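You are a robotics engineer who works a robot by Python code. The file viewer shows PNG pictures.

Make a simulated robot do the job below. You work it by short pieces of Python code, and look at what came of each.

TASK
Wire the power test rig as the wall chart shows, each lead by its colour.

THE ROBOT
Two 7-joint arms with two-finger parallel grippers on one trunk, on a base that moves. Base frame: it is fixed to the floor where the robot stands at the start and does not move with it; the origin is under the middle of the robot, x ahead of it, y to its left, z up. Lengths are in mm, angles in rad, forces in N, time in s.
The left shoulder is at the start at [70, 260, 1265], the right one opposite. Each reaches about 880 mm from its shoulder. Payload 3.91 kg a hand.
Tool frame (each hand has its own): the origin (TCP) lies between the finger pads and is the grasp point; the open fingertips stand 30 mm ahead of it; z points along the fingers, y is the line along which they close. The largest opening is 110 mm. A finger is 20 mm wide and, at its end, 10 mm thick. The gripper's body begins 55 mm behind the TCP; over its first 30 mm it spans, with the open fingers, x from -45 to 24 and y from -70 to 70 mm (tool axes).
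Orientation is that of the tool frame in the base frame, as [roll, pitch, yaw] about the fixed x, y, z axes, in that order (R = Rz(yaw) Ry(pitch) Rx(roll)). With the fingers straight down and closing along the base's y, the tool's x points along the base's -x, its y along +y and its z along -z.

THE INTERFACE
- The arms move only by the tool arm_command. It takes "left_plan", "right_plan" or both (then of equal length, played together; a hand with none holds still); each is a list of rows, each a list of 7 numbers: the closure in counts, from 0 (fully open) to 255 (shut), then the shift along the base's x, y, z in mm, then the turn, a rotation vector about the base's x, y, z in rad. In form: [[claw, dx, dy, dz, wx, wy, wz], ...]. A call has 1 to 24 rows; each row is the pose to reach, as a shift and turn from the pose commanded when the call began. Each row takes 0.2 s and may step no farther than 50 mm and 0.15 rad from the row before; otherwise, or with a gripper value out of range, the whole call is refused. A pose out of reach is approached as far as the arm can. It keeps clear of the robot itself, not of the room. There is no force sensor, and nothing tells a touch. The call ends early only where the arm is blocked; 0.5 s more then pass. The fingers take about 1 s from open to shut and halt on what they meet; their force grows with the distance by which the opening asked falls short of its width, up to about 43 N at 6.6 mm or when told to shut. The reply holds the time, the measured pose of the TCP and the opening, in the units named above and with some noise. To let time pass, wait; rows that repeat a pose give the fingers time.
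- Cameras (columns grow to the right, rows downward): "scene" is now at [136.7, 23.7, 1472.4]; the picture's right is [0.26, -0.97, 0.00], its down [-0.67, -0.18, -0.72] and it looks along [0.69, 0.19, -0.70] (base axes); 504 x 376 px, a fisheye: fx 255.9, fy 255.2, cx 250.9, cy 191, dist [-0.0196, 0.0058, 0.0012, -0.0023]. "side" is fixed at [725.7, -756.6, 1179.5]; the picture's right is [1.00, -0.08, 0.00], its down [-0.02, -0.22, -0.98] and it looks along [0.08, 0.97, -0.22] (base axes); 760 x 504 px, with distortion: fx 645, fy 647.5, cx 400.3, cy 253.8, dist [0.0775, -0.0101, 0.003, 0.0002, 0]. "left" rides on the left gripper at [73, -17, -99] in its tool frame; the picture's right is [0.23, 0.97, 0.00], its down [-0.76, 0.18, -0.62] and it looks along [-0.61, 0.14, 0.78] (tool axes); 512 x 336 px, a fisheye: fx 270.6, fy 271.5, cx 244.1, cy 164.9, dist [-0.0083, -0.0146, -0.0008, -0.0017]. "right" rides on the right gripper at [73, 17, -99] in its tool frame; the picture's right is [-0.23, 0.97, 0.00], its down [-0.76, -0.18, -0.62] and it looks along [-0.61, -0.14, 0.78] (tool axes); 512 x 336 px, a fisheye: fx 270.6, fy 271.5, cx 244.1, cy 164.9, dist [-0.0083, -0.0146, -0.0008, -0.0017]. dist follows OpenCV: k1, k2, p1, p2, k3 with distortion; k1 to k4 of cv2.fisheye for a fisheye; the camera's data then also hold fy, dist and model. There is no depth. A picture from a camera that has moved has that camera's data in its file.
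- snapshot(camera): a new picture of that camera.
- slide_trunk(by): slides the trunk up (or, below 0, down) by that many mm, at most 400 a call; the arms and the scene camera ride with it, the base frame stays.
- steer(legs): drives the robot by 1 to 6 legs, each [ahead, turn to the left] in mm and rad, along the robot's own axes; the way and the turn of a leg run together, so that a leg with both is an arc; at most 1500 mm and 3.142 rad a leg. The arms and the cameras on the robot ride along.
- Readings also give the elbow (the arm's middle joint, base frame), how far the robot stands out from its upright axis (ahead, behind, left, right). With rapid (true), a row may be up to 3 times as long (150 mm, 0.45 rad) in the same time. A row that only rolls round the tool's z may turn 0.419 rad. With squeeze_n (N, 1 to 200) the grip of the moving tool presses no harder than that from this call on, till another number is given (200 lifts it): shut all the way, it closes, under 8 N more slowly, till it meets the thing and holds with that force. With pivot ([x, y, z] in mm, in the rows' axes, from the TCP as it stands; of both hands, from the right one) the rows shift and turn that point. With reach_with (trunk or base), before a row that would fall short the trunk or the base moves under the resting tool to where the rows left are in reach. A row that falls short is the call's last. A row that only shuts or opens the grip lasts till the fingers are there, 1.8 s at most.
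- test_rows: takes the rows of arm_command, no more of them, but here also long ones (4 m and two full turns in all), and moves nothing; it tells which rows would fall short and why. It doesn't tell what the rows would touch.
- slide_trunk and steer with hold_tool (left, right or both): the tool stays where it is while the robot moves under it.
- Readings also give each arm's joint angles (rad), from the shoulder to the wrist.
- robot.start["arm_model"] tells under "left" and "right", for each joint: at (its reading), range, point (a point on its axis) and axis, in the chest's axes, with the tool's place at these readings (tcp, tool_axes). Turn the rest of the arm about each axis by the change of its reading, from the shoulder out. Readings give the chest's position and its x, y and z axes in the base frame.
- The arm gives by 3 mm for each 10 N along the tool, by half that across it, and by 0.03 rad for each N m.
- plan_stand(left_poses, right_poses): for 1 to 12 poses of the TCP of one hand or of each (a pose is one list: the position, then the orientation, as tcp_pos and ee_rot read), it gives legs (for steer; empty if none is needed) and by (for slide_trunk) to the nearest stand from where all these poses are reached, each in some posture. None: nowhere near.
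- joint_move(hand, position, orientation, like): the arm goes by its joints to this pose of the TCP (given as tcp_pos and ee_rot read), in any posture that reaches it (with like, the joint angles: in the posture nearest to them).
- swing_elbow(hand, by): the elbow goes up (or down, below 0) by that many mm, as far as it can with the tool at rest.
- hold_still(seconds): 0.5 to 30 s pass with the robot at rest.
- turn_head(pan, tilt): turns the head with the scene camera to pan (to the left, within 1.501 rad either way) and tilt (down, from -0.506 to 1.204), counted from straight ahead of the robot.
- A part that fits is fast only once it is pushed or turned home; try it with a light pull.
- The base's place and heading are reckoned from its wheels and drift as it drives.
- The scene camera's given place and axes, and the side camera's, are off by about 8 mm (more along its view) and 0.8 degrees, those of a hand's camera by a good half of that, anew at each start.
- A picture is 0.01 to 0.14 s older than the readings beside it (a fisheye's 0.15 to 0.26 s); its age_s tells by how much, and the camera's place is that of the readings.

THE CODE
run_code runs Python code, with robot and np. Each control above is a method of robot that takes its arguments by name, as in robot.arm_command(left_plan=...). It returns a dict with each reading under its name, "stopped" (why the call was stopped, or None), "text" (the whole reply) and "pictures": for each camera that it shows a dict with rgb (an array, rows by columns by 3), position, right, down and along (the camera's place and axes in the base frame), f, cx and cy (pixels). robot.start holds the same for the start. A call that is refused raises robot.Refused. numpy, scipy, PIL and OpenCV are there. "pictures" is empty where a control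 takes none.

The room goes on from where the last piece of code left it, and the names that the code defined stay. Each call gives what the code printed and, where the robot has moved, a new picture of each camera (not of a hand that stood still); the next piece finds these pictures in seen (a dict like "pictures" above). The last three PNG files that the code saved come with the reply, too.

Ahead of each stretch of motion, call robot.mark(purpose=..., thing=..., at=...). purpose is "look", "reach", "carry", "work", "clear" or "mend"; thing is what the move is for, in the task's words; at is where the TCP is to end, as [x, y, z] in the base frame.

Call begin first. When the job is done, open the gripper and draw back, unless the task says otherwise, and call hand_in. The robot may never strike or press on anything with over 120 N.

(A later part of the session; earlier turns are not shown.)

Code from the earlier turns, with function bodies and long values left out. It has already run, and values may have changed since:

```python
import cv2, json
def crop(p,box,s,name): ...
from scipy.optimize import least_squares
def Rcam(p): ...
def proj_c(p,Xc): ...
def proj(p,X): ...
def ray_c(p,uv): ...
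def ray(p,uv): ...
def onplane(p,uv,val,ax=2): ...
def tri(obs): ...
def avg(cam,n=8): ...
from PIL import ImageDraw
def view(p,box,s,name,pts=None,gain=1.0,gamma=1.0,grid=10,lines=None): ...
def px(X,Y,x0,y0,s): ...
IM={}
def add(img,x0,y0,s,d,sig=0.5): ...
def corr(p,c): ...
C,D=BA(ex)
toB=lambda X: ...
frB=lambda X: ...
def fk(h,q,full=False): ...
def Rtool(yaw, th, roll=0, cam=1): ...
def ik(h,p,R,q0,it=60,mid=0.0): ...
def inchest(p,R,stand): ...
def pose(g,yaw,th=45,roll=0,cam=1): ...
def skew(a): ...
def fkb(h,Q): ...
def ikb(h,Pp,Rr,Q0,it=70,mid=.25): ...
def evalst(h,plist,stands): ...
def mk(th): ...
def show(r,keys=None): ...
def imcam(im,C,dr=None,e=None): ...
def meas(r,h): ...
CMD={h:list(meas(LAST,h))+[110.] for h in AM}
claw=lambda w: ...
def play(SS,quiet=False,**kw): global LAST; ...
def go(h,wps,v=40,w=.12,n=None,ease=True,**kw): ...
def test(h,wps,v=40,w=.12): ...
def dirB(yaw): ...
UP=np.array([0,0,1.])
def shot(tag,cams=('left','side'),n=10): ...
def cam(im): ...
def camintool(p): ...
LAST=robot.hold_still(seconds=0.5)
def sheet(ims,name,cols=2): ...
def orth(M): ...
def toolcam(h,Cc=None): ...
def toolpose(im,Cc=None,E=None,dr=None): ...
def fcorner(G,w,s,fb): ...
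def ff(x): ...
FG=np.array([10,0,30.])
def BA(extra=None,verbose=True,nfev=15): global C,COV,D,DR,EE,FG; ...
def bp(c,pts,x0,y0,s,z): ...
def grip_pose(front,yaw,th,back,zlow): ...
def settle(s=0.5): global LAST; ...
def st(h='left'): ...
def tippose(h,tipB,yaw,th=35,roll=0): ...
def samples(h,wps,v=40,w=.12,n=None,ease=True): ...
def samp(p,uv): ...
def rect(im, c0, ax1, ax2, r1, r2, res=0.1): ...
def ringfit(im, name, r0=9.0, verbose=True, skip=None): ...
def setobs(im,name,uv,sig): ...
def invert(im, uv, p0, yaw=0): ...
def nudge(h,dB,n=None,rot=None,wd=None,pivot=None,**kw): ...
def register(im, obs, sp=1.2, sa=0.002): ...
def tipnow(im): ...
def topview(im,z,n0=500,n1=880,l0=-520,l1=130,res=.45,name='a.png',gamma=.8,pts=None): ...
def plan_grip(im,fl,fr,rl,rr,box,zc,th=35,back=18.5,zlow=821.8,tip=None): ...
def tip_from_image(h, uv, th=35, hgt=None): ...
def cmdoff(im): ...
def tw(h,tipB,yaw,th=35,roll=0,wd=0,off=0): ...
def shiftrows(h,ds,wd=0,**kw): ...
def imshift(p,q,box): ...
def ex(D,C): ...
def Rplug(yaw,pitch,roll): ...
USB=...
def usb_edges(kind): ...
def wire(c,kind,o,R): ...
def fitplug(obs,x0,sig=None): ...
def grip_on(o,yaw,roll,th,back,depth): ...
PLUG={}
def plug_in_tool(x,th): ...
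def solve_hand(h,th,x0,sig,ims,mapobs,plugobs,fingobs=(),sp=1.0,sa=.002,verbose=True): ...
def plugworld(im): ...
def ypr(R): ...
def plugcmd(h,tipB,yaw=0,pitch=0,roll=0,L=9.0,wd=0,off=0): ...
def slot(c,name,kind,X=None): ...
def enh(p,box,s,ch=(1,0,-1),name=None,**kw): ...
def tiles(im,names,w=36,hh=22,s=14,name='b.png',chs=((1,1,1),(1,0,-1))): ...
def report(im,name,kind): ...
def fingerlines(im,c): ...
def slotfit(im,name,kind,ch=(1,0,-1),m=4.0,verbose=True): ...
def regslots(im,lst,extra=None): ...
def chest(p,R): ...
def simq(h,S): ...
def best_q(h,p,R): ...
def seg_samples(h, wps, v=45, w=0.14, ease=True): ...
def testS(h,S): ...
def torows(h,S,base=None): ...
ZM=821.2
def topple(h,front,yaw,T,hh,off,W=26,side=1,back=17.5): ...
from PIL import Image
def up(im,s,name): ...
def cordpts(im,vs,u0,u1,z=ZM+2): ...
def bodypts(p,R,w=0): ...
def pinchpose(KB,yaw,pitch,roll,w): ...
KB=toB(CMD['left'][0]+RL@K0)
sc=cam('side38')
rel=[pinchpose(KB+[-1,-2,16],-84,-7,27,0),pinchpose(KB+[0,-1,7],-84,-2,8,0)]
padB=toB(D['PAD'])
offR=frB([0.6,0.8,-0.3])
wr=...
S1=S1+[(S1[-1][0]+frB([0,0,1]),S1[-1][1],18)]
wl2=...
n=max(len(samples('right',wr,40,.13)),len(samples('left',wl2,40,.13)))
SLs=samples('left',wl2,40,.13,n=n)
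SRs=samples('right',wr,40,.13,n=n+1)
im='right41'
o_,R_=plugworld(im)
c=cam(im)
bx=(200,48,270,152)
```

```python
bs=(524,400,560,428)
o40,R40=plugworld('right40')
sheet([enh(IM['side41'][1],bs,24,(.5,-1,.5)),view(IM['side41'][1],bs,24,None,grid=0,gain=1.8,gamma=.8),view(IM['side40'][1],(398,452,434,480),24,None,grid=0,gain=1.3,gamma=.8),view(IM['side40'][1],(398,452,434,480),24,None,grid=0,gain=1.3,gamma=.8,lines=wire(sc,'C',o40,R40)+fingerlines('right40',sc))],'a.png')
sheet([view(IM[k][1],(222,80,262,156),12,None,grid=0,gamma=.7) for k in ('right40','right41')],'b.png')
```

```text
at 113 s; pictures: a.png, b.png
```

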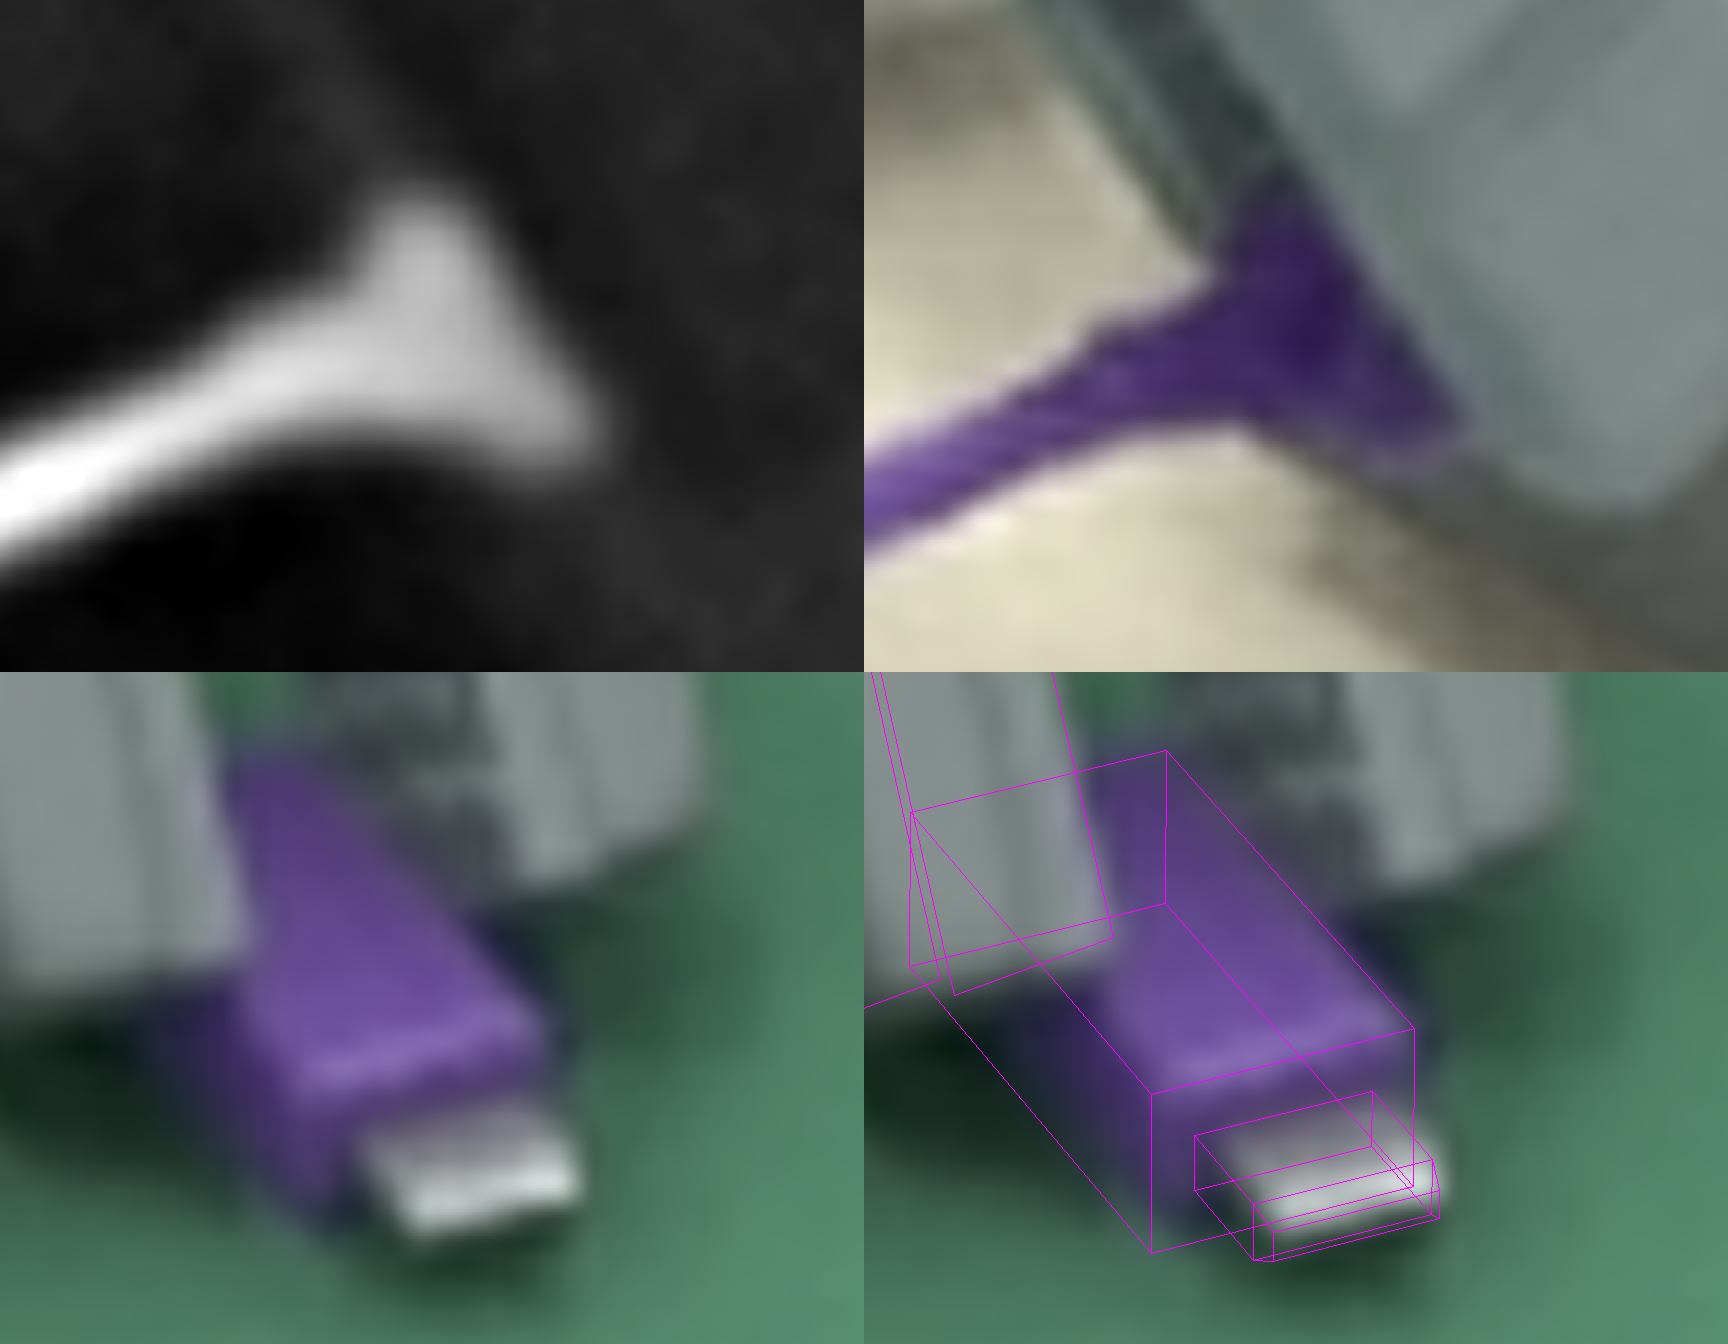

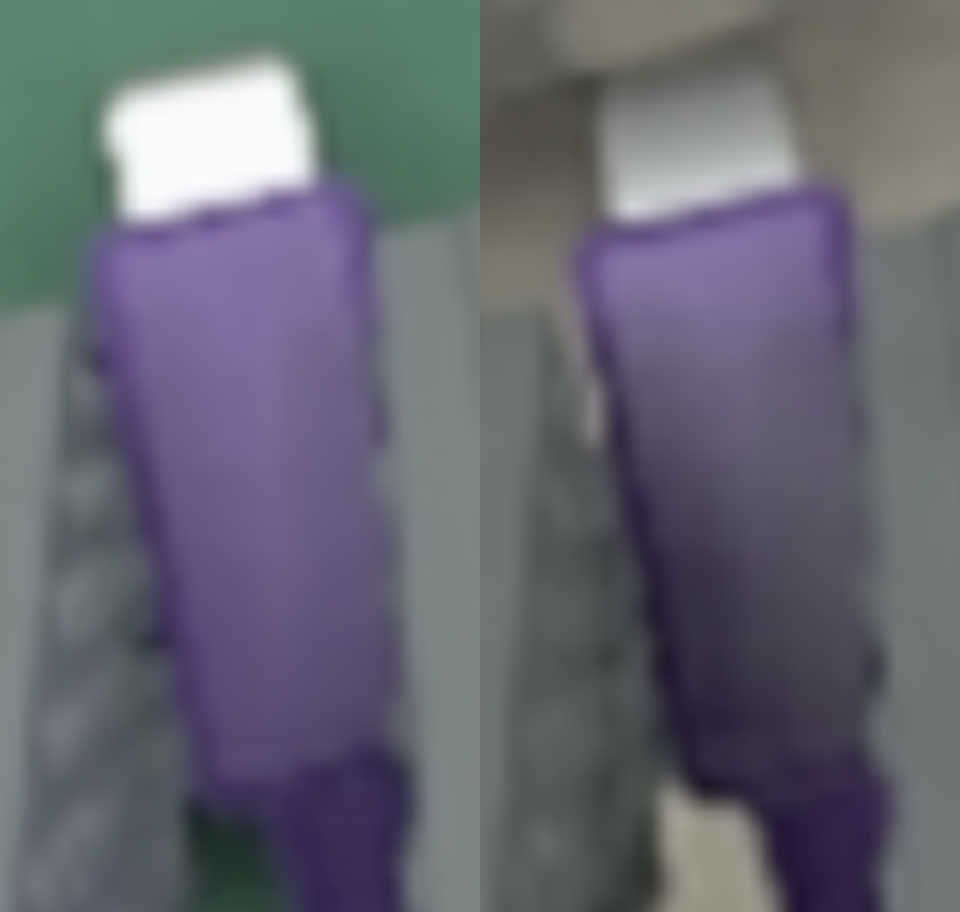

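```python
def faceimg(im,n0,l0,l1,z0,z1,res=.25,c=None):
    a=np.arange(l1,l0,-res); b=np.arange(z1,z0,-res); A,B=np.meshgrid(a,b)
    uv=proj(c or cam(im),frB(np.c_[np.full(A.size,n0),A.ravel(),B.ravel()])).reshape(*A.shape,2); return samp(IM[im][1],uv)
nP=padB[0]
Fs=faceimg('side37',nP,-510,-405,845,912,.125); Fr=faceimg('right41',nP,-510,-405,845,912,.125)
sheet([Image.fromarray(np.clip(F*1.3,0,255).astype(np.uint8)) for F in (Fs,Fr)],'a.png',1)
print(slotfit('side37','PAD','C',(1,1,1),m=2.0),proj(sc,D['PAD']))
for n_ in ('V5','V9'): print(slotfit('right41',n_,'A',(1,1,1),m=2.5))
```

```text
side37 PAD d [-0.01 -0.12] blur 0.23 amp -105.1 rms 18.62
[570.17 405.15] [[570.18 405.26]]
  right41 V5 d [-0.79 -0.3 ] blur 0.73 amp -251.4 rms 12.71
[ 28.86 139.91]
  right41 V9 d [-0.47 -0.4 ] blur 0.78 amp -245.3 rms 11.49
[ 67.07 122.77]
at 113 s; pictures: a.png
```

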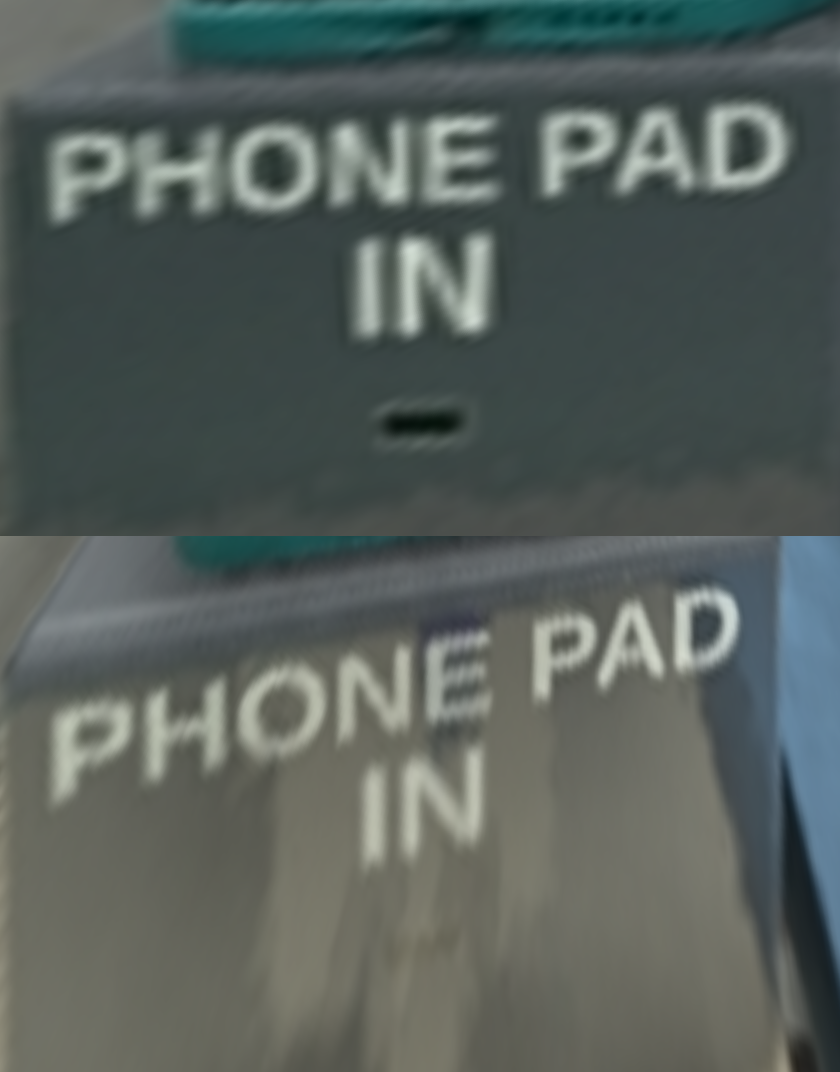

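```python
def faceX(X0,psi,a,b):
    A,B=np.meshgrid(a,b); return X0+A[...,None]*dirB(psi+90)+B[...,None]*UP
def faceim(im,X0,psi,a,b,c=None):
    X=faceX(X0,psi,a,b); return samp(IM[im][1],proj(c or cam(im),X.reshape(-1,3)).reshape(*X.shape[:2],2))
a_=np.arange(48,-48,-.25); b_=np.arange(42,8,-.25)
def hp(F): g=F.mean(2).astype(np.float32); g=cv2.GaussianBlur(g,(0,0),3)-cv2.GaussianBlur(g,(0,0),14); return g/g.std()
from scipy.optimize import minimize
rs_=ray(sc,np.array([570.17,405.15]))[0]
def cost(x):
    X0=D['PAD']+x[1]*rs_; c=corr(IM['right41'][1],C['right']+np.r_[x[2:5],0,0,0])
    return -(hp(faceim('side37',X0,x[0],a_,b_))*hp(faceim('right41',X0,x[0],a_,b_,c))).mean()+.004*(x[1]**2+(x[2:5]**2).sum())
s=minimize(cost,[4,0,0,0,0],method='Powell',options=dict(xtol=.01,ftol=1e-5)); print(s.x,s.fun)
psi=s.x[0]; X0=D['PAD']+s.x[1]*rs_; c=corr(IM['right41'][1],C['right']+np.r_[s.x[2:5],0,0,0])
a2=np.arange(52,-52,-.125); b2=np.arange(50,-12,-.125)
ims=[]
for F in (faceim('side37',X0,psi,a2,b2),faceim('right41',X0,psi,a2,b2,c)):
    I=Image.fromarray(np.clip(F*1.3,0,255).astype(np.uint8)); d=ImageDraw.Draw(I)
    for z in (0,11,23,27.5,38): d.line([0,(50-z)*8,832,(50-z)*8],fill=(255,0,255))
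    for y in (-44,-9,0,9,44): d.line([(52-y)*8,0,(52-y)*8,500],fill=(255,0,255))
    ims.append(I)
sheet(ims,'a.png',1)
```

```text
[ 4.74  0.45 -0.04  0.6  -0.05] -0.926584189173569
at 113 s; pictures: a.png
```

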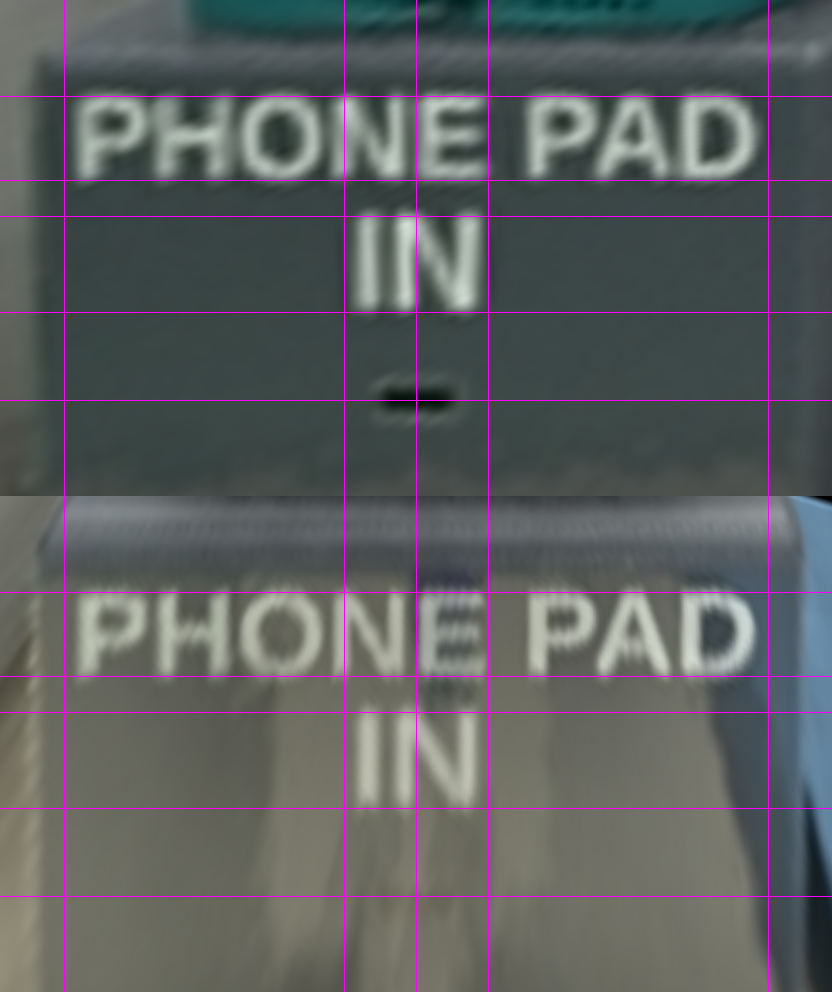

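```python
D['PAD']=X0.copy(); YAW={'PAD':4.74}; padB=toB(D['PAD']); print(padB)
USB['C']['L']=25.0
TXT=[X0+a*dirB(psi+90)+b*UP for a,b in((35,33),(-35,33),(0,33),(0,17))]
MO=[('right41',X,proj(c,X)[0],.25) for X in TXT]+[('right41','PAD',px(359,167,215,62,22),.7),('right41','V5',np.array([28.86,139.91]),.5),('right41','V9',np.array([67.07,122.77]),.5)]
Bh=(222,80,12); Bs=(524,400,24); Bm=(398,452,24)
PO=[]
for im in ('right40','right41'):
    PO+=[(im,(0,6.15,3.4),px(96,232,*Bh),.5),(im,(0,-6.15,3.4),px(365,176,*Bh),.5),(im,(-25,6,0),px(205,800,*Bh),.7)]
PO+=[('right40',(7,3.95,.6),px(110,100,*Bh),.5),('right40',(7,-3.95,.6),px(290,55,*Bh),.5)]
PO+=[('side41',(-35.5,0,0),px(246,381,*Bs),.6),('side41',(-25,5.6,3.1),px(371,205,*Bs),.7),('side41',(-25,-5.6,-3.1),px(531,478,*Bs),.6)]
PO+=[('side40',(0,-5.8,3.3),px(305,1088-672,*Bm),.6),('side40',(0,5.8,3.3),px(548,1020-672,*Bm),.6),('side40',(0,-5.8,-3.3),px(305,1245-672,*Bm),.6),('side40',(7,-3.85,.6),px(415,1242-672,*Bm),.6),('side40',(7,3.85,.6),px(585,1192-672,*Bm),.6)]
FO=[('side40',1,1,px(1375-864,893-672,*Bm)*0+px(512,893-672,*Bm),.7),('side40',-1,1,px(262,955-672,*Bm),.7)]
FO=[(a,-b if False else b,c_,d,e) for a,b,c_,d,e in FO]
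t,R=toolpose('right40'); print([ (s_,(proj(sc,t+R@fcorner(FG,11.1,s_,1))[0]-[398-.5,452-.5])*24) for s_ in(1,-1)])
```

```text
[ 869.05 -457.37  858.81]
[(1, array([250.31, 265.89])), (-1, array([520.91, 199.48]))]
at 113 s; pictures: none, as the robot has not moved
```

```python
FO=[('side40',-1,1,px(520,893-672,*Bm),.7),('side40',1,1,px(262,955-672,*Bm),.7)]
solve_hand('right',35,[28,0,-27.3,0,0,0],[5,.3,3,.7,1.5,2],['right40','right41'],MO,PO,FO)
def rep(im,name,kind):
    o,Rp=plugworld(im); ps=YAW.get(name,0); d=o+USB[kind]['l']*Rp[:,0]-D[name]; d=np.array([d@dirB(ps),d@dirB(ps+90),d[2]]); print('nose - socket (along, left, up)',d,'ypr',ypr(Rp)-[ps,0,0]); return o,Rp,d
def slot(c,name,kind,X=None):
    w,t_=(12.6,5.1) if kind=='A' else (8.9,3.1); X=D[name] if X is None else X; L_=dirB(YAW.get(name,0)+90)
    return [proj(c,[X+a*w/2*L_+b*t_/2*UP for a,b in((1,1),(-1,1),(-1,-1),(1,-1),(1,1))])]
o_,R_,d=rep('right41','PAD','C'); c=cam('right41')
o40,R40=plugworld('right40'); print('on mat',toB(o40)[2]-ZM,ypr(R40))
t,R=toolpose('right41'); print('cmd-true',toB(CMD['right'][0]-t),'reading-true',toB(IM['right41'][1]['tcp'][0]-t))
sheet([view(IM['right41'][1],(210,58,270,152),10,None,grid=0,gamma=.8,lines=wire(c,'C',o_,R_)+slot(c,'PAD','C')),view(IM['side41'][1],(524,388,584,430),16,None,grid=0,gamma=.7,lines=wire(sc,'C',o_,R_)+slot(sc,'PAD','C')+fingerlines('right41',sc))],'a.png')
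```

```text
in hand [ 28.41  -0.04 -26.97   0.03  -1.21   1.8 ] +- [0.14 0.13 0.49 0.42 1.03 1.7 ] 
 res [-0.5  0.3  0.3 -0.  -0.   0.1 -0.2  0.2  0.1 -0.1  1.  -0.4  0.5 -0.5 -1.8  0.5  0.3 -0.1  0.3  1.  -1.8  0.5  0.3 -0.1  0.3  1.   0.9 -2.5  0.2
 -1.3  0.2  0.2 -0.5  1.2 -1.4 -1.1 -0.3  1.   0.1  0.9 -0.1  0.   0.1 -0.3 -0.2 -0.2  0.3 -1.3 -0.4 -1. ]
  right40 [-0.15 -0.14 -0.  ] [ 0.   -0.01 -0.  ]
  right41 [-0.26  0.58  0.09] [0.03 0.09 0.05]
nose - socket (along, left, up) [-9.56 -1.35 -1.33] ypr [-4.88 -1.38  1.68]
on mat 3.9814235278381602 [-92.1   -1.23   1.86]
cmd-true [0.96 2.43 1.3 ] reading-true [-0.76  1.17  1.3 ]
at 113 s; pictures: a.png
```

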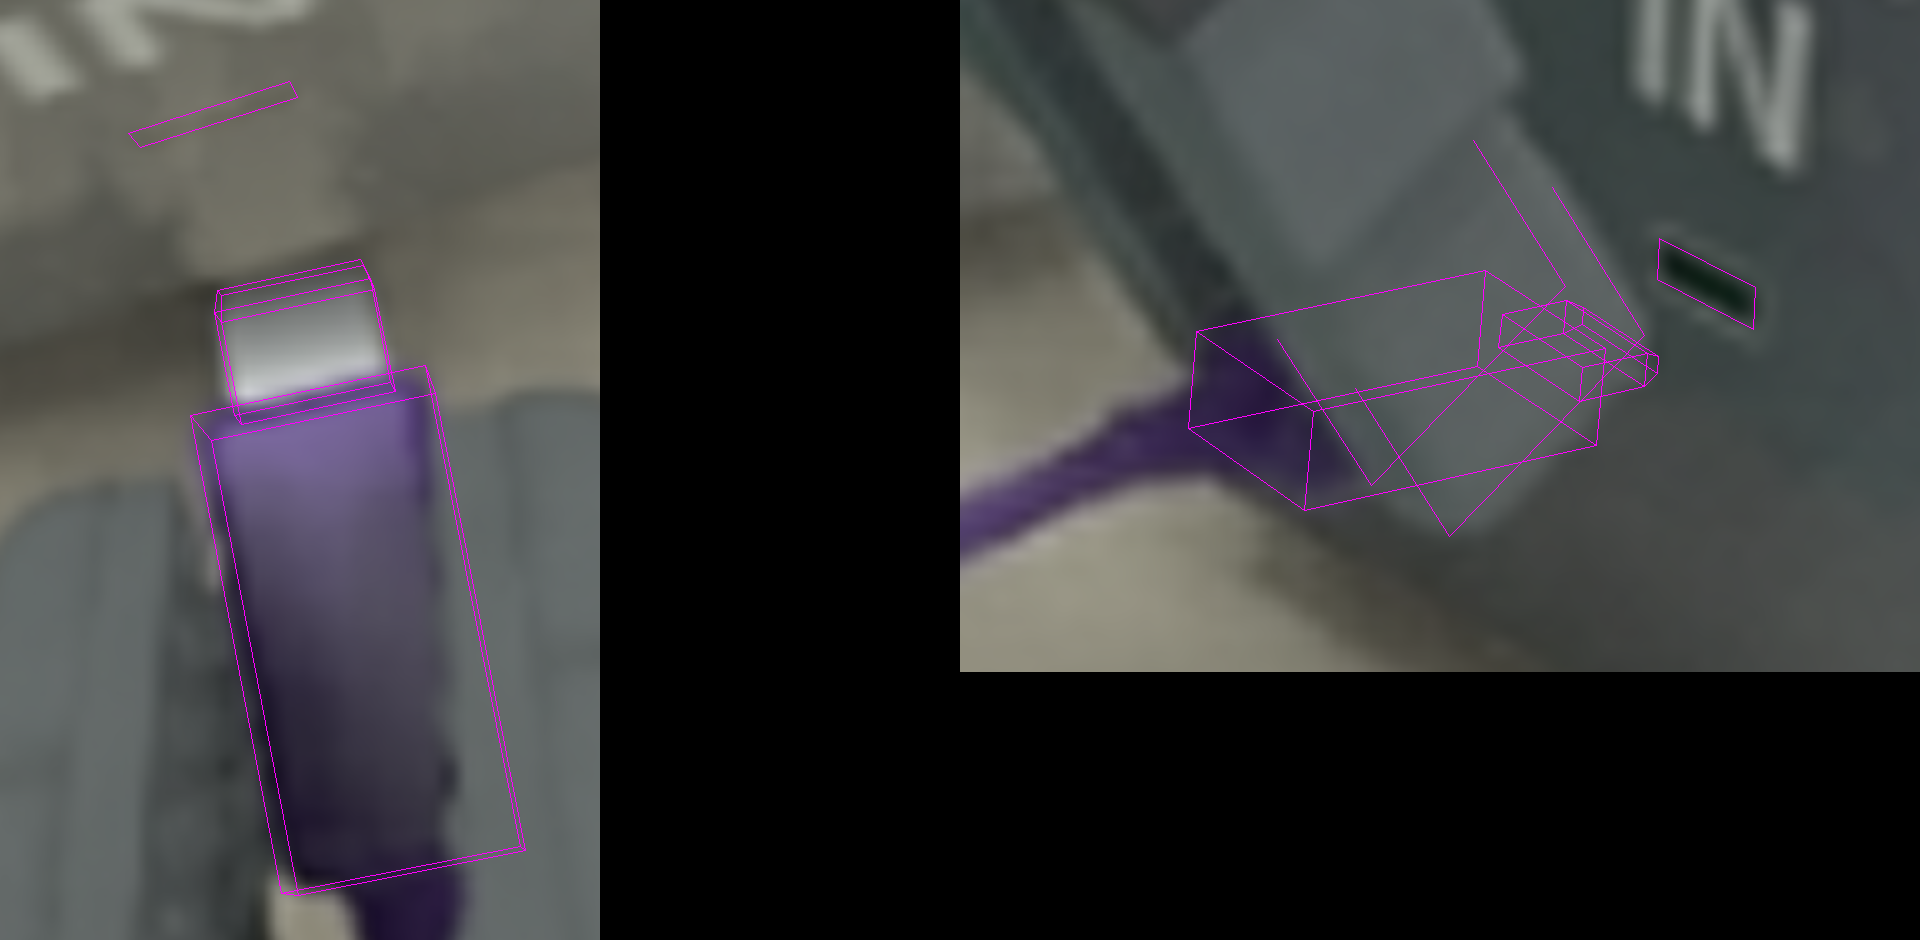

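```python
PLUG['right']['x']=np.array([28.35,-0.04,-26.8,0.03,-0.7,0.3])
def align(im,name,kind,along,left=0,upz=0,dpitch=0):
    # command that puts the nose at the given place, square to the socket, from the measured picture
    h=IM[im][0]; o,Rp=plugworld(im); t,R=toolpose(im); ps=YAW.get(name,0); tip=o+USB[kind]['l']*Rp[:,0]
    dR=Rplug(ps,dpitch,0)@Rp.T; goal=D[name]+along*dirB(ps)+left*dirB(ps+90)+upz*UP
    tn=goal+dR@(t-tip); pc,Rc,_=IM[im][1]['cmd']; return (pc+tn-t,dR@Rc,0)
rep('right41','PAD','C')
wa=align('right41','PAD','C',-2.5); print(toB(wa[0]-CMD['right'][0]))
robot.mark(purpose='carry',thing='purple lead, small plug to phone pad IN',at=wa[0].round(0).tolist())
go('right',[wa],n=4); settle(); st('right')
shot('42',cams=('right','side'))
def regface(im,name,sideim,a_,b_,x0=(0,0,0)):
    h=IM[im][0]; ps=YAW.get(name,0); T=hp(faceim(sideim,D[name],ps,a_,b_))
    f=lambda x:-(T*hp(faceim(im,D[name],ps,a_,b_,corr(IM[im][1],C[h]+np.r_[x,0,0,0])))).mean()+.004*(x**2).sum()
    s=minimize(f,np.array(x0,float),method='Powell',options=dict(xtol=.01,ftol=1e-5)); print('face reg',s.x,s.fun); return corr(IM[im][1],C[h]+np.r_[s.x,0,0,0])
c2=regface('right42','PAD','side37',a_,b_)
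EE['right42']=np.zeros(6)
MO2=[('right42',X,proj(c2,X)[0],.25) for X in TXT]+[('right42',n_,slotfit('right42',n_,'A',(1,1,1),m=2.5),.5) for n_ in('V5','V9')]
def regpts(im,MO,sp=1.2,sa=.002):
    h,p=IM[im]; X=np.array([D[m[1]] if isinstance(m[1],str) else m[1] for m in MO]); uv=np.array([m[2] for m in MO]); sg=np.array([m[3] for m in MO])[:,None]
    f=lambda e:np.r_[((proj(corr(p,C[h]+e),X)-uv)/sg).ravel(),e/[sp,sp,sp,sa,sa,sa]]
    s=least_squares(f,np.zeros(6),x_scale='jac'); EE[im]=s.x; print(im,'reg',s.x[:3],np.degrees(s.x[3:]),'res',(s.fun[:-6].reshape(-1,2)*sg).round(2).tolist())
regpts('right42',MO2)
o_,R_,d=rep('right42','PAD','C'); c=cam('right42')
t,R=toolpose('right42'); print('cmd-true',toB(CMD['right'][0]-t),'reading-true',toB(IM['right42'][1]['tcp'][0]-t))
sheet([view(IM['right42'][1],(214,62,264,112),16,None,grid=0,gamma=.8),view(IM['right42'][1],(214,62,264,112),16,None,grid=0,gamma=.8,lines=wire(c,'C',o_,R_)+slot(c,'PAD','C')),view(IM['side42'][1],(530,390,580,428),16,None,grid=0,gain=1.6,gamma=.8),view(IM['side42'][1],(530,390,580,428),16,None,grid=0,gain=1.6,gamma=.8,lines=wire(sc,'C',o_,R_)+slot(sc,'PAD','C')+fingerlines('right42',sc))],'a.png')
```

```text
nose - socket (along, left, up) [-9.62 -1.34 -1.1 ] ypr [-4.88 -0.87  0.18]
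[ 6.68 -1.03  0.56]
right t 113.8 tcpB [ 831.18 -458.76  886.9 ] err [-0.78 -0.86  0.34] deg [-0.14  0.11  0.15] w 11.0 q [1.304, 0.229, -2.192, 1.136, -0.344, -0.358, -0.979] chest z 1377.8
right tcpB [ 831.18 -458.76  887.  ] err [-0.78 -0.86  0.44] deg [-0.    0.17  0.13] w 11.0 q [1.304, 0.229, -2.192, 1.136, -0.344, -0.358, -0.977]
face reg [-0.99  0.92  0.2 ] -0.8745259584342064
  right42 V5 d [ 0.08 -0.7 ] blur 0.64 amp -198.8 rms 16.10
  right42 V9 d [ 0.74 -0.88] blur 0.75 amp -231.8 rms 11.68
right42 reg [-1.11  0.91  0.33] [0.02 0.04 0.06] res [[-0.1, 0.11], [0.06, -0.05], [-0.01, 0.02], [-0.02, 0.04], [0.39, -0.3], [0.07, -0.36]]
nose - socket (along, left, up) [-2.29  0.47  1.04] ypr [ 0.09 -0.01  0.05]
cmd-true [0.78 2.03 0.25] reading-true [0.   1.17 0.69]
at 114 s; pictures: scene, right, side, a.png
```

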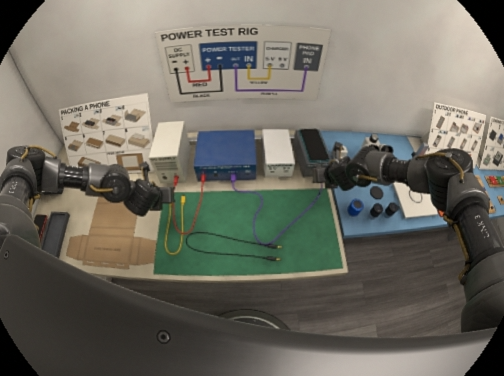

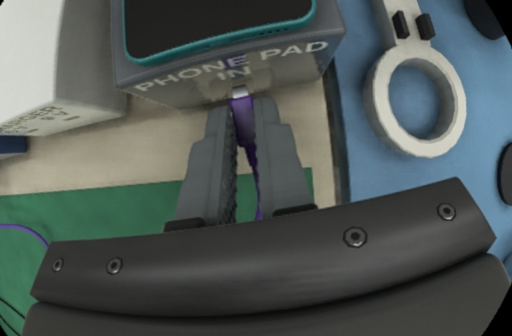

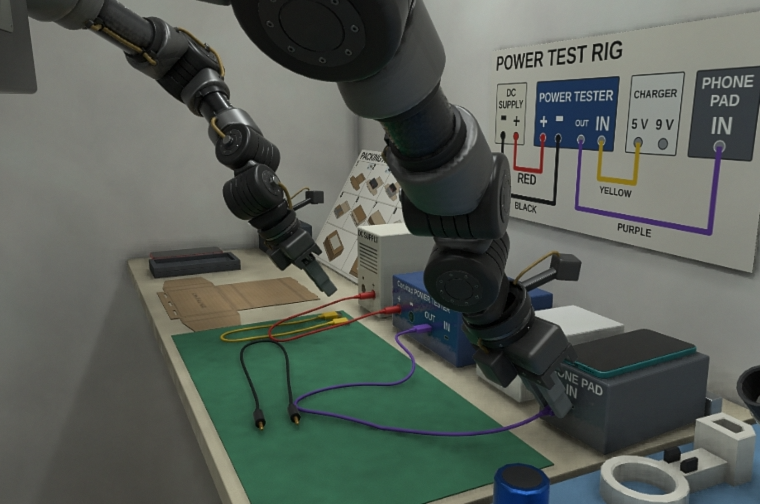

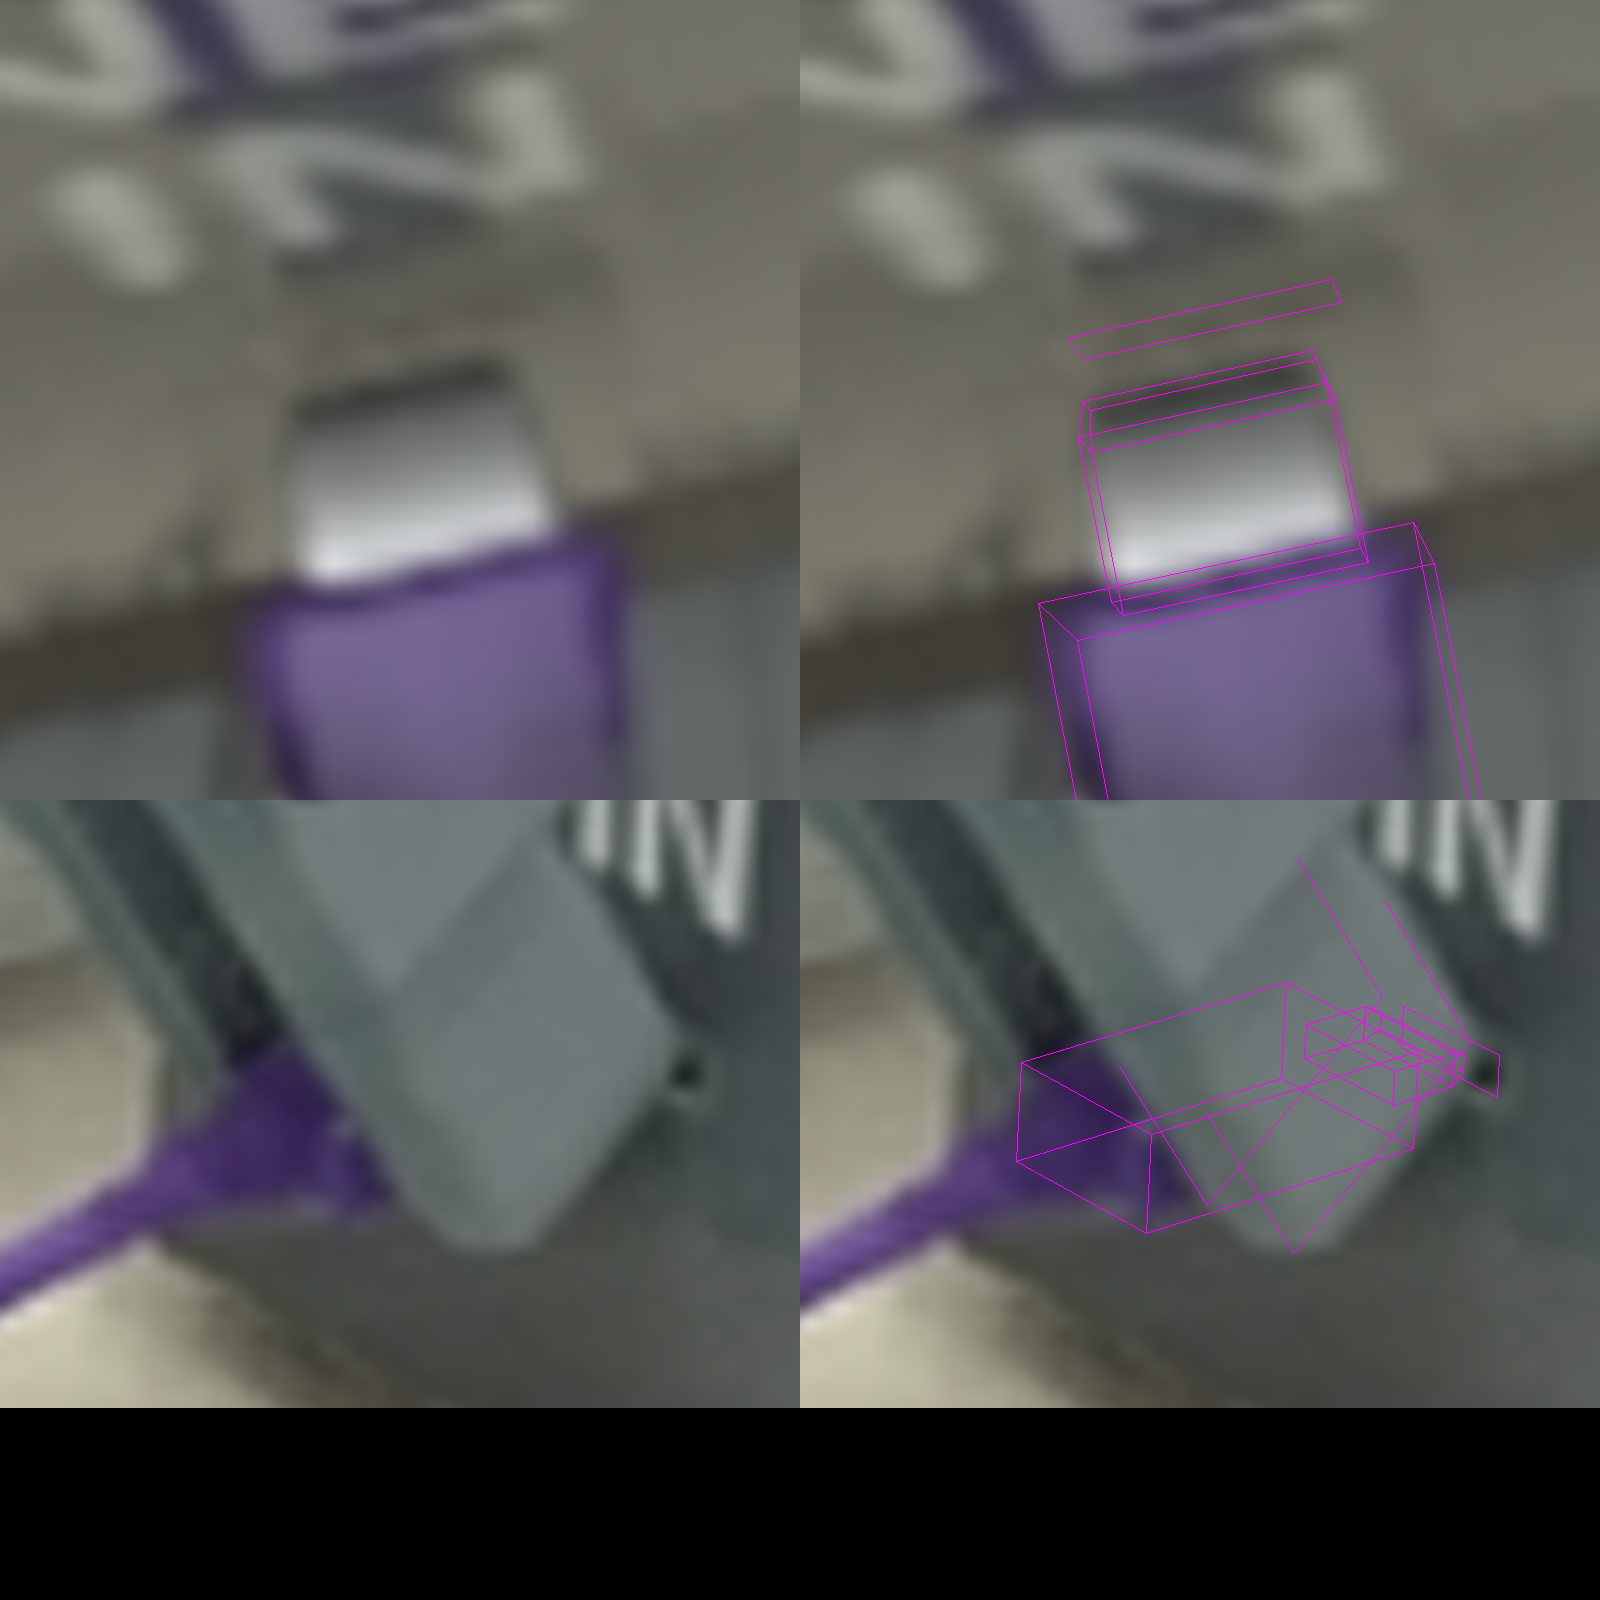

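```python
def inrows(h,name,ds,wd=0,base=None,**kw):
    ps=YAW.get(name,0); p,R,_=base or CMD[h]; return play({h:[(p+d[0]*dirB(ps)+d[1]*dirB(ps+90)+d[2]*UP,R,wd) for d in ds]},**kw)
robot.mark(purpose='work',thing='purple lead, small plug into phone pad IN',at=(CMD['right'][0]+9*dirB(4.74)).round(0).tolist())
inrows('right','PAD',[(.4,-.45,-1.0),(1.8,-.45,-1.0),(4,-.45,-1.0),(6.3,-.45,-1.0)])
settle(); st('right'); shot('43',cams=('right','side'))
def chkpad(tag,x0=(0,0,0)):
    im='right'+tag
    c2=regface(im,'PAD','side37',a_,b_,x0); EE[im]=np.zeros(6)
    regpts(im,[(im,X,proj(c2,X)[0],.25) for X in TXT]+[(im,n_,slotfit(im,n_,'A',(1,1,1),m=2.5,verbose=False),.5) for n_ in('V5','V9')])
    o_,R_,d=rep(im,'PAD','C'); c=cam(im); t,R=toolpose(im); print('cmd-true',toB(CMD['right'][0]-t),'reading-true',toB(IM[im][1]['tcp'][0]-t))
    sheet([view(IM[im][1],(214,66,264,112),16,None,grid=0,gamma=.8),view(IM[im][1],(214,66,264,112),16,None,grid=0,gamma=.8,lines=wire(c,'C',o_,R_)+slot(c,'PAD','C')),view(IM['side'+tag][1],(535,388,585,426),16,None,grid=0,gain=1.6,gamma=.8),view(IM['side'+tag][1],(535,388,585,426),16,None,grid=0,gain=1.6,gamma=.8,lines=wire(sc,'C',o_,R_)+slot(sc,'PAD','C')+fingerlines(im,sc))],'a.png')
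chkpad('43')
```

```text
right t 115.4 tcpB [ 834.55 -459.49  886.  ] err [-3.72 -1.66  0.44] deg [-0.09  0.17  0.07] w 11.0 q [1.299, 0.215, -2.19, 1.103, -0.347, -0.339, -0.983] chest z 1378.3
right tcpB [ 834.59 -459.4   885.9 ] err [-3.68 -1.57  0.34] deg [-0.15  0.28 -0.08] w 11.0 q [1.299, 0.215, -2.19, 1.103, -0.347, -0.339, -0.981]
face reg [ 0.   -0.06  0.01] -0.836951190895011
right43 reg [0.01 0.02 0.05] [ 0.05 -0.04  0.09] res [[0.04, 0.18], [-0.02, -0.1], [0.01, 0.04], [0.03, 0.06], [-0.28, -0.44], [-0.1, -0.6]]
nose - socket (along, left, up) [ 1.23  0.   -0.  ] ypr [ 0.12 -0.01 -0.02]
cmd-true [3.55 2.26 0.3 ] reading-true [-0.14  0.69  0.63]
at 116 s; pictures: scene, right, side, a.png
```

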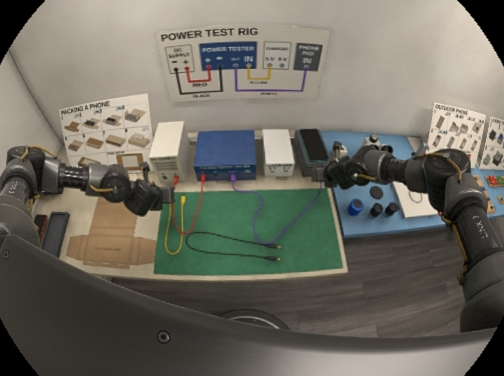

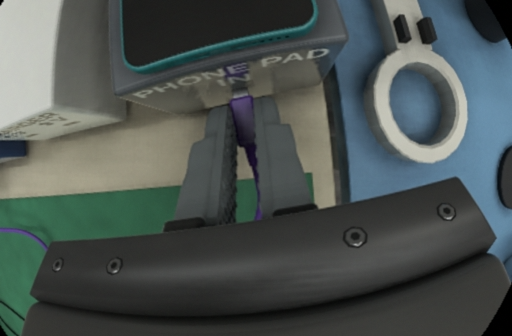

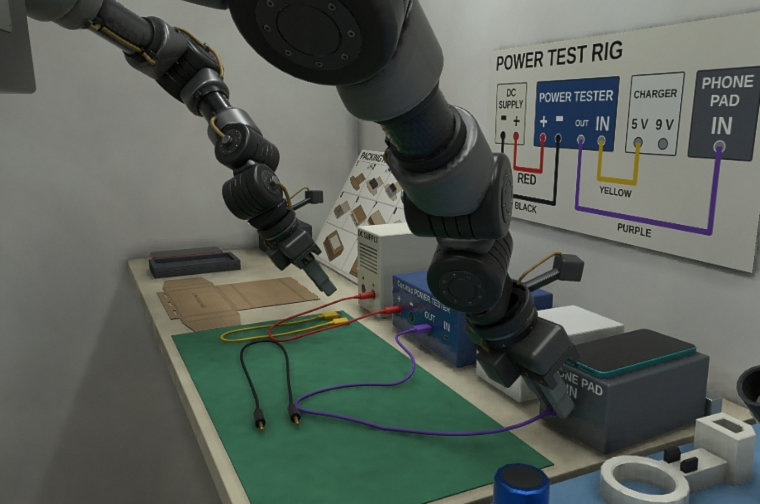

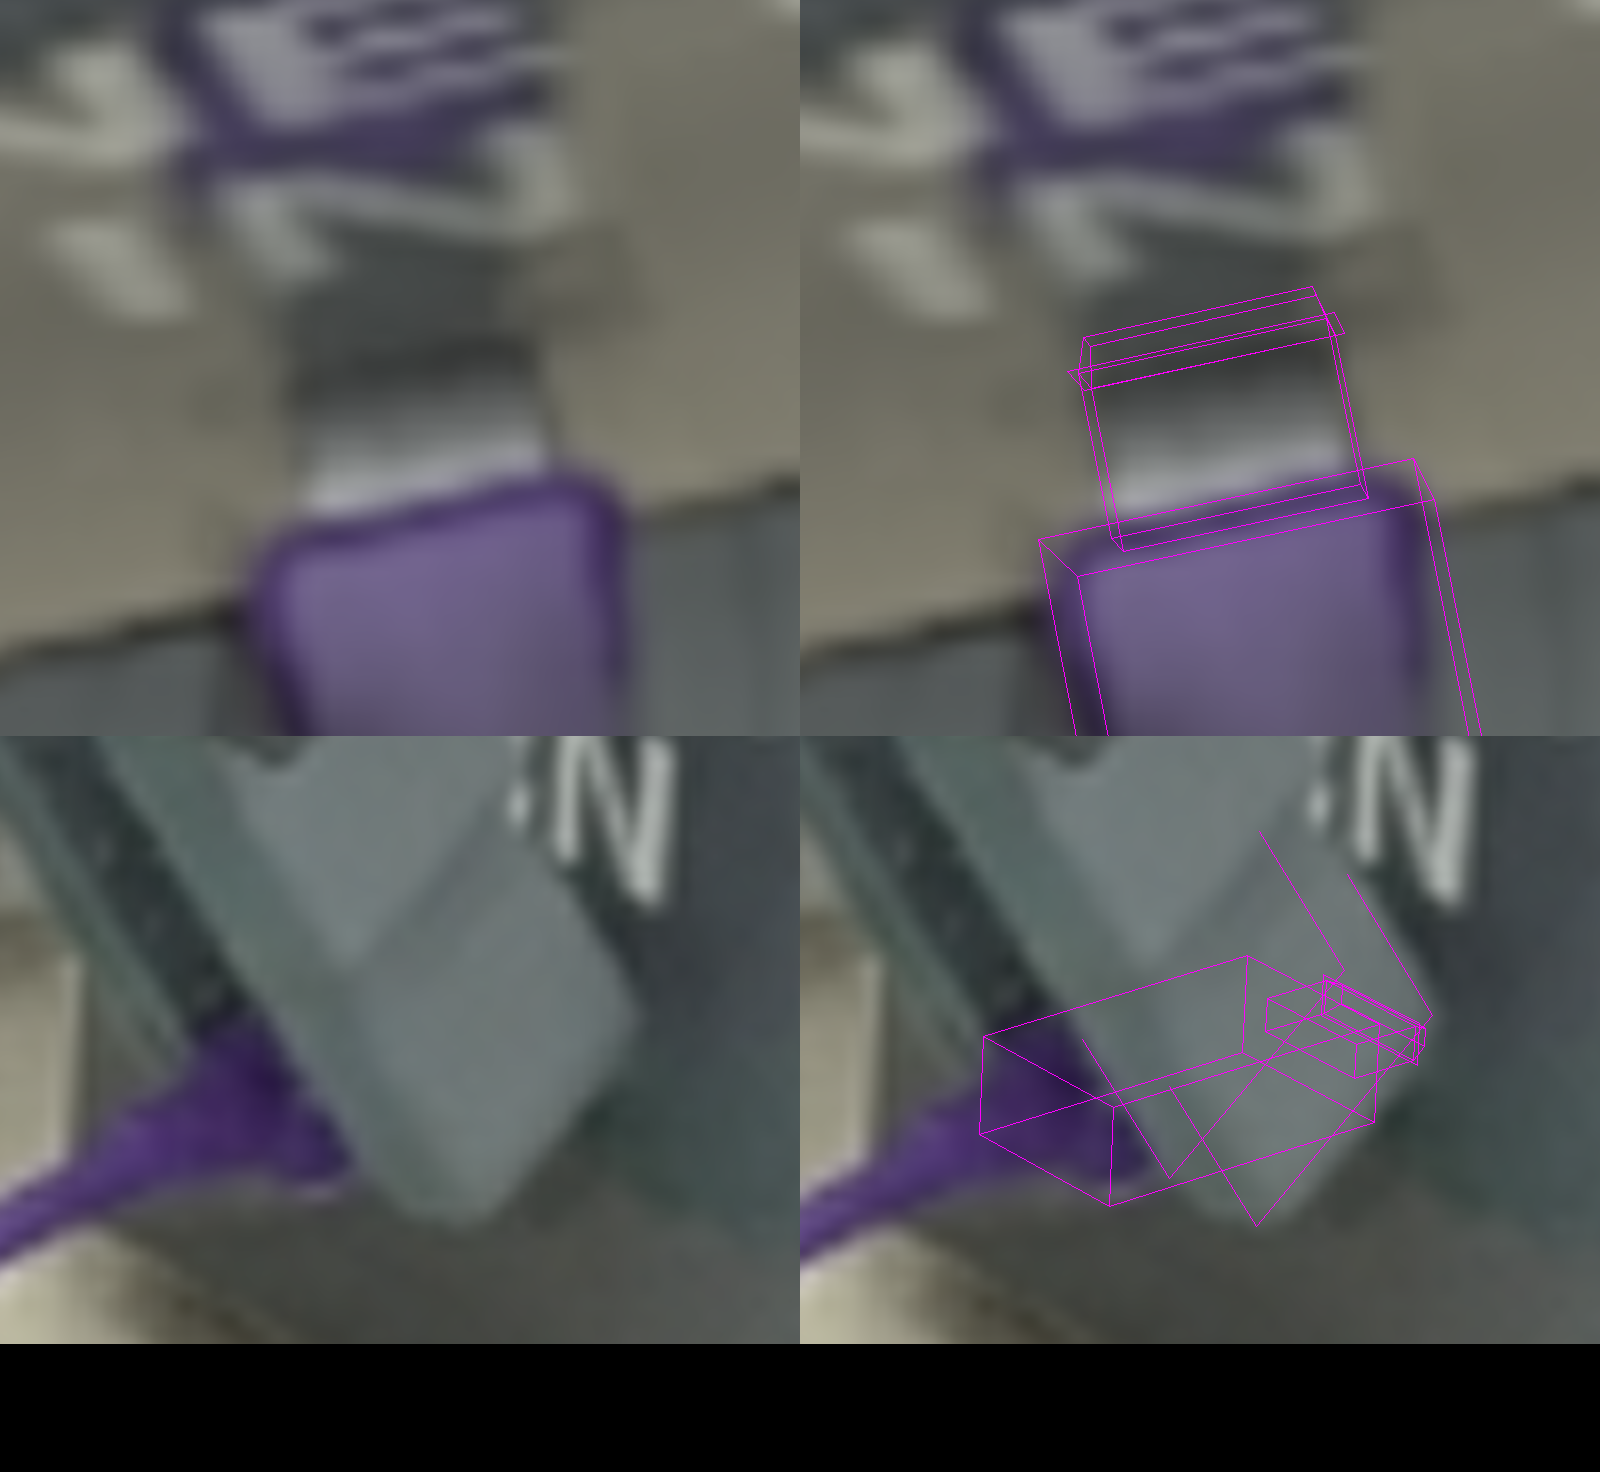

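```python
p43=meas(LAST,'right')[0]
r=inrows('right','PAD',[(1.7,0,0),(3.4,0,0)])
adv=(meas(r,'right')[0]-p43)@dirB(4.74); print('advanced',adv)
if adv>1.8:
    r=inrows('right','PAD',[(2.2,0,0),(4.6,0,0)])
settle(); st('right'); shot('44',cams=('right','side')); chkpad('44')
```

```text
right t 116.4 tcpB [ 836.1  -458.07  885.3 ] err [-5.56 -0.53 -0.26] deg [-0.03  0.46  0.08] w 11.0 q [1.297, 0.209, -2.189, 1.089, -0.354, -0.326, -0.983] chest z 1378.3
advanced 1.6178362520000982
right tcpB [ 836.1  -458.07  885.3 ] err [-5.56 -0.53 -0.26] deg [-0.16  0.39  0.03] w 11.0 q [1.297, 0.209, -2.189, 1.089, -0.354, -0.328, -0.983]
face reg [-0.13 -0.48  0.51] -0.820126583481083
right44 reg [-0.99 -0.5   0.98] [0.07 0.41 0.08] res [[-0.51, 0.03], [0.32, 0.02], [0.05, -0.05], [-0.18, 0.04], [4.36, 0.3], [-1.25, -0.72]]
nose - socket (along, left, up) [ 2.73 -0.01 -0.22] ypr [ 0.18 -0.32 -0.43]
cmd-true [5.31 2.26 0.32] reading-true [-0.24  1.74  0.06]
at 117 s; pictures: scene, side, a.png
```

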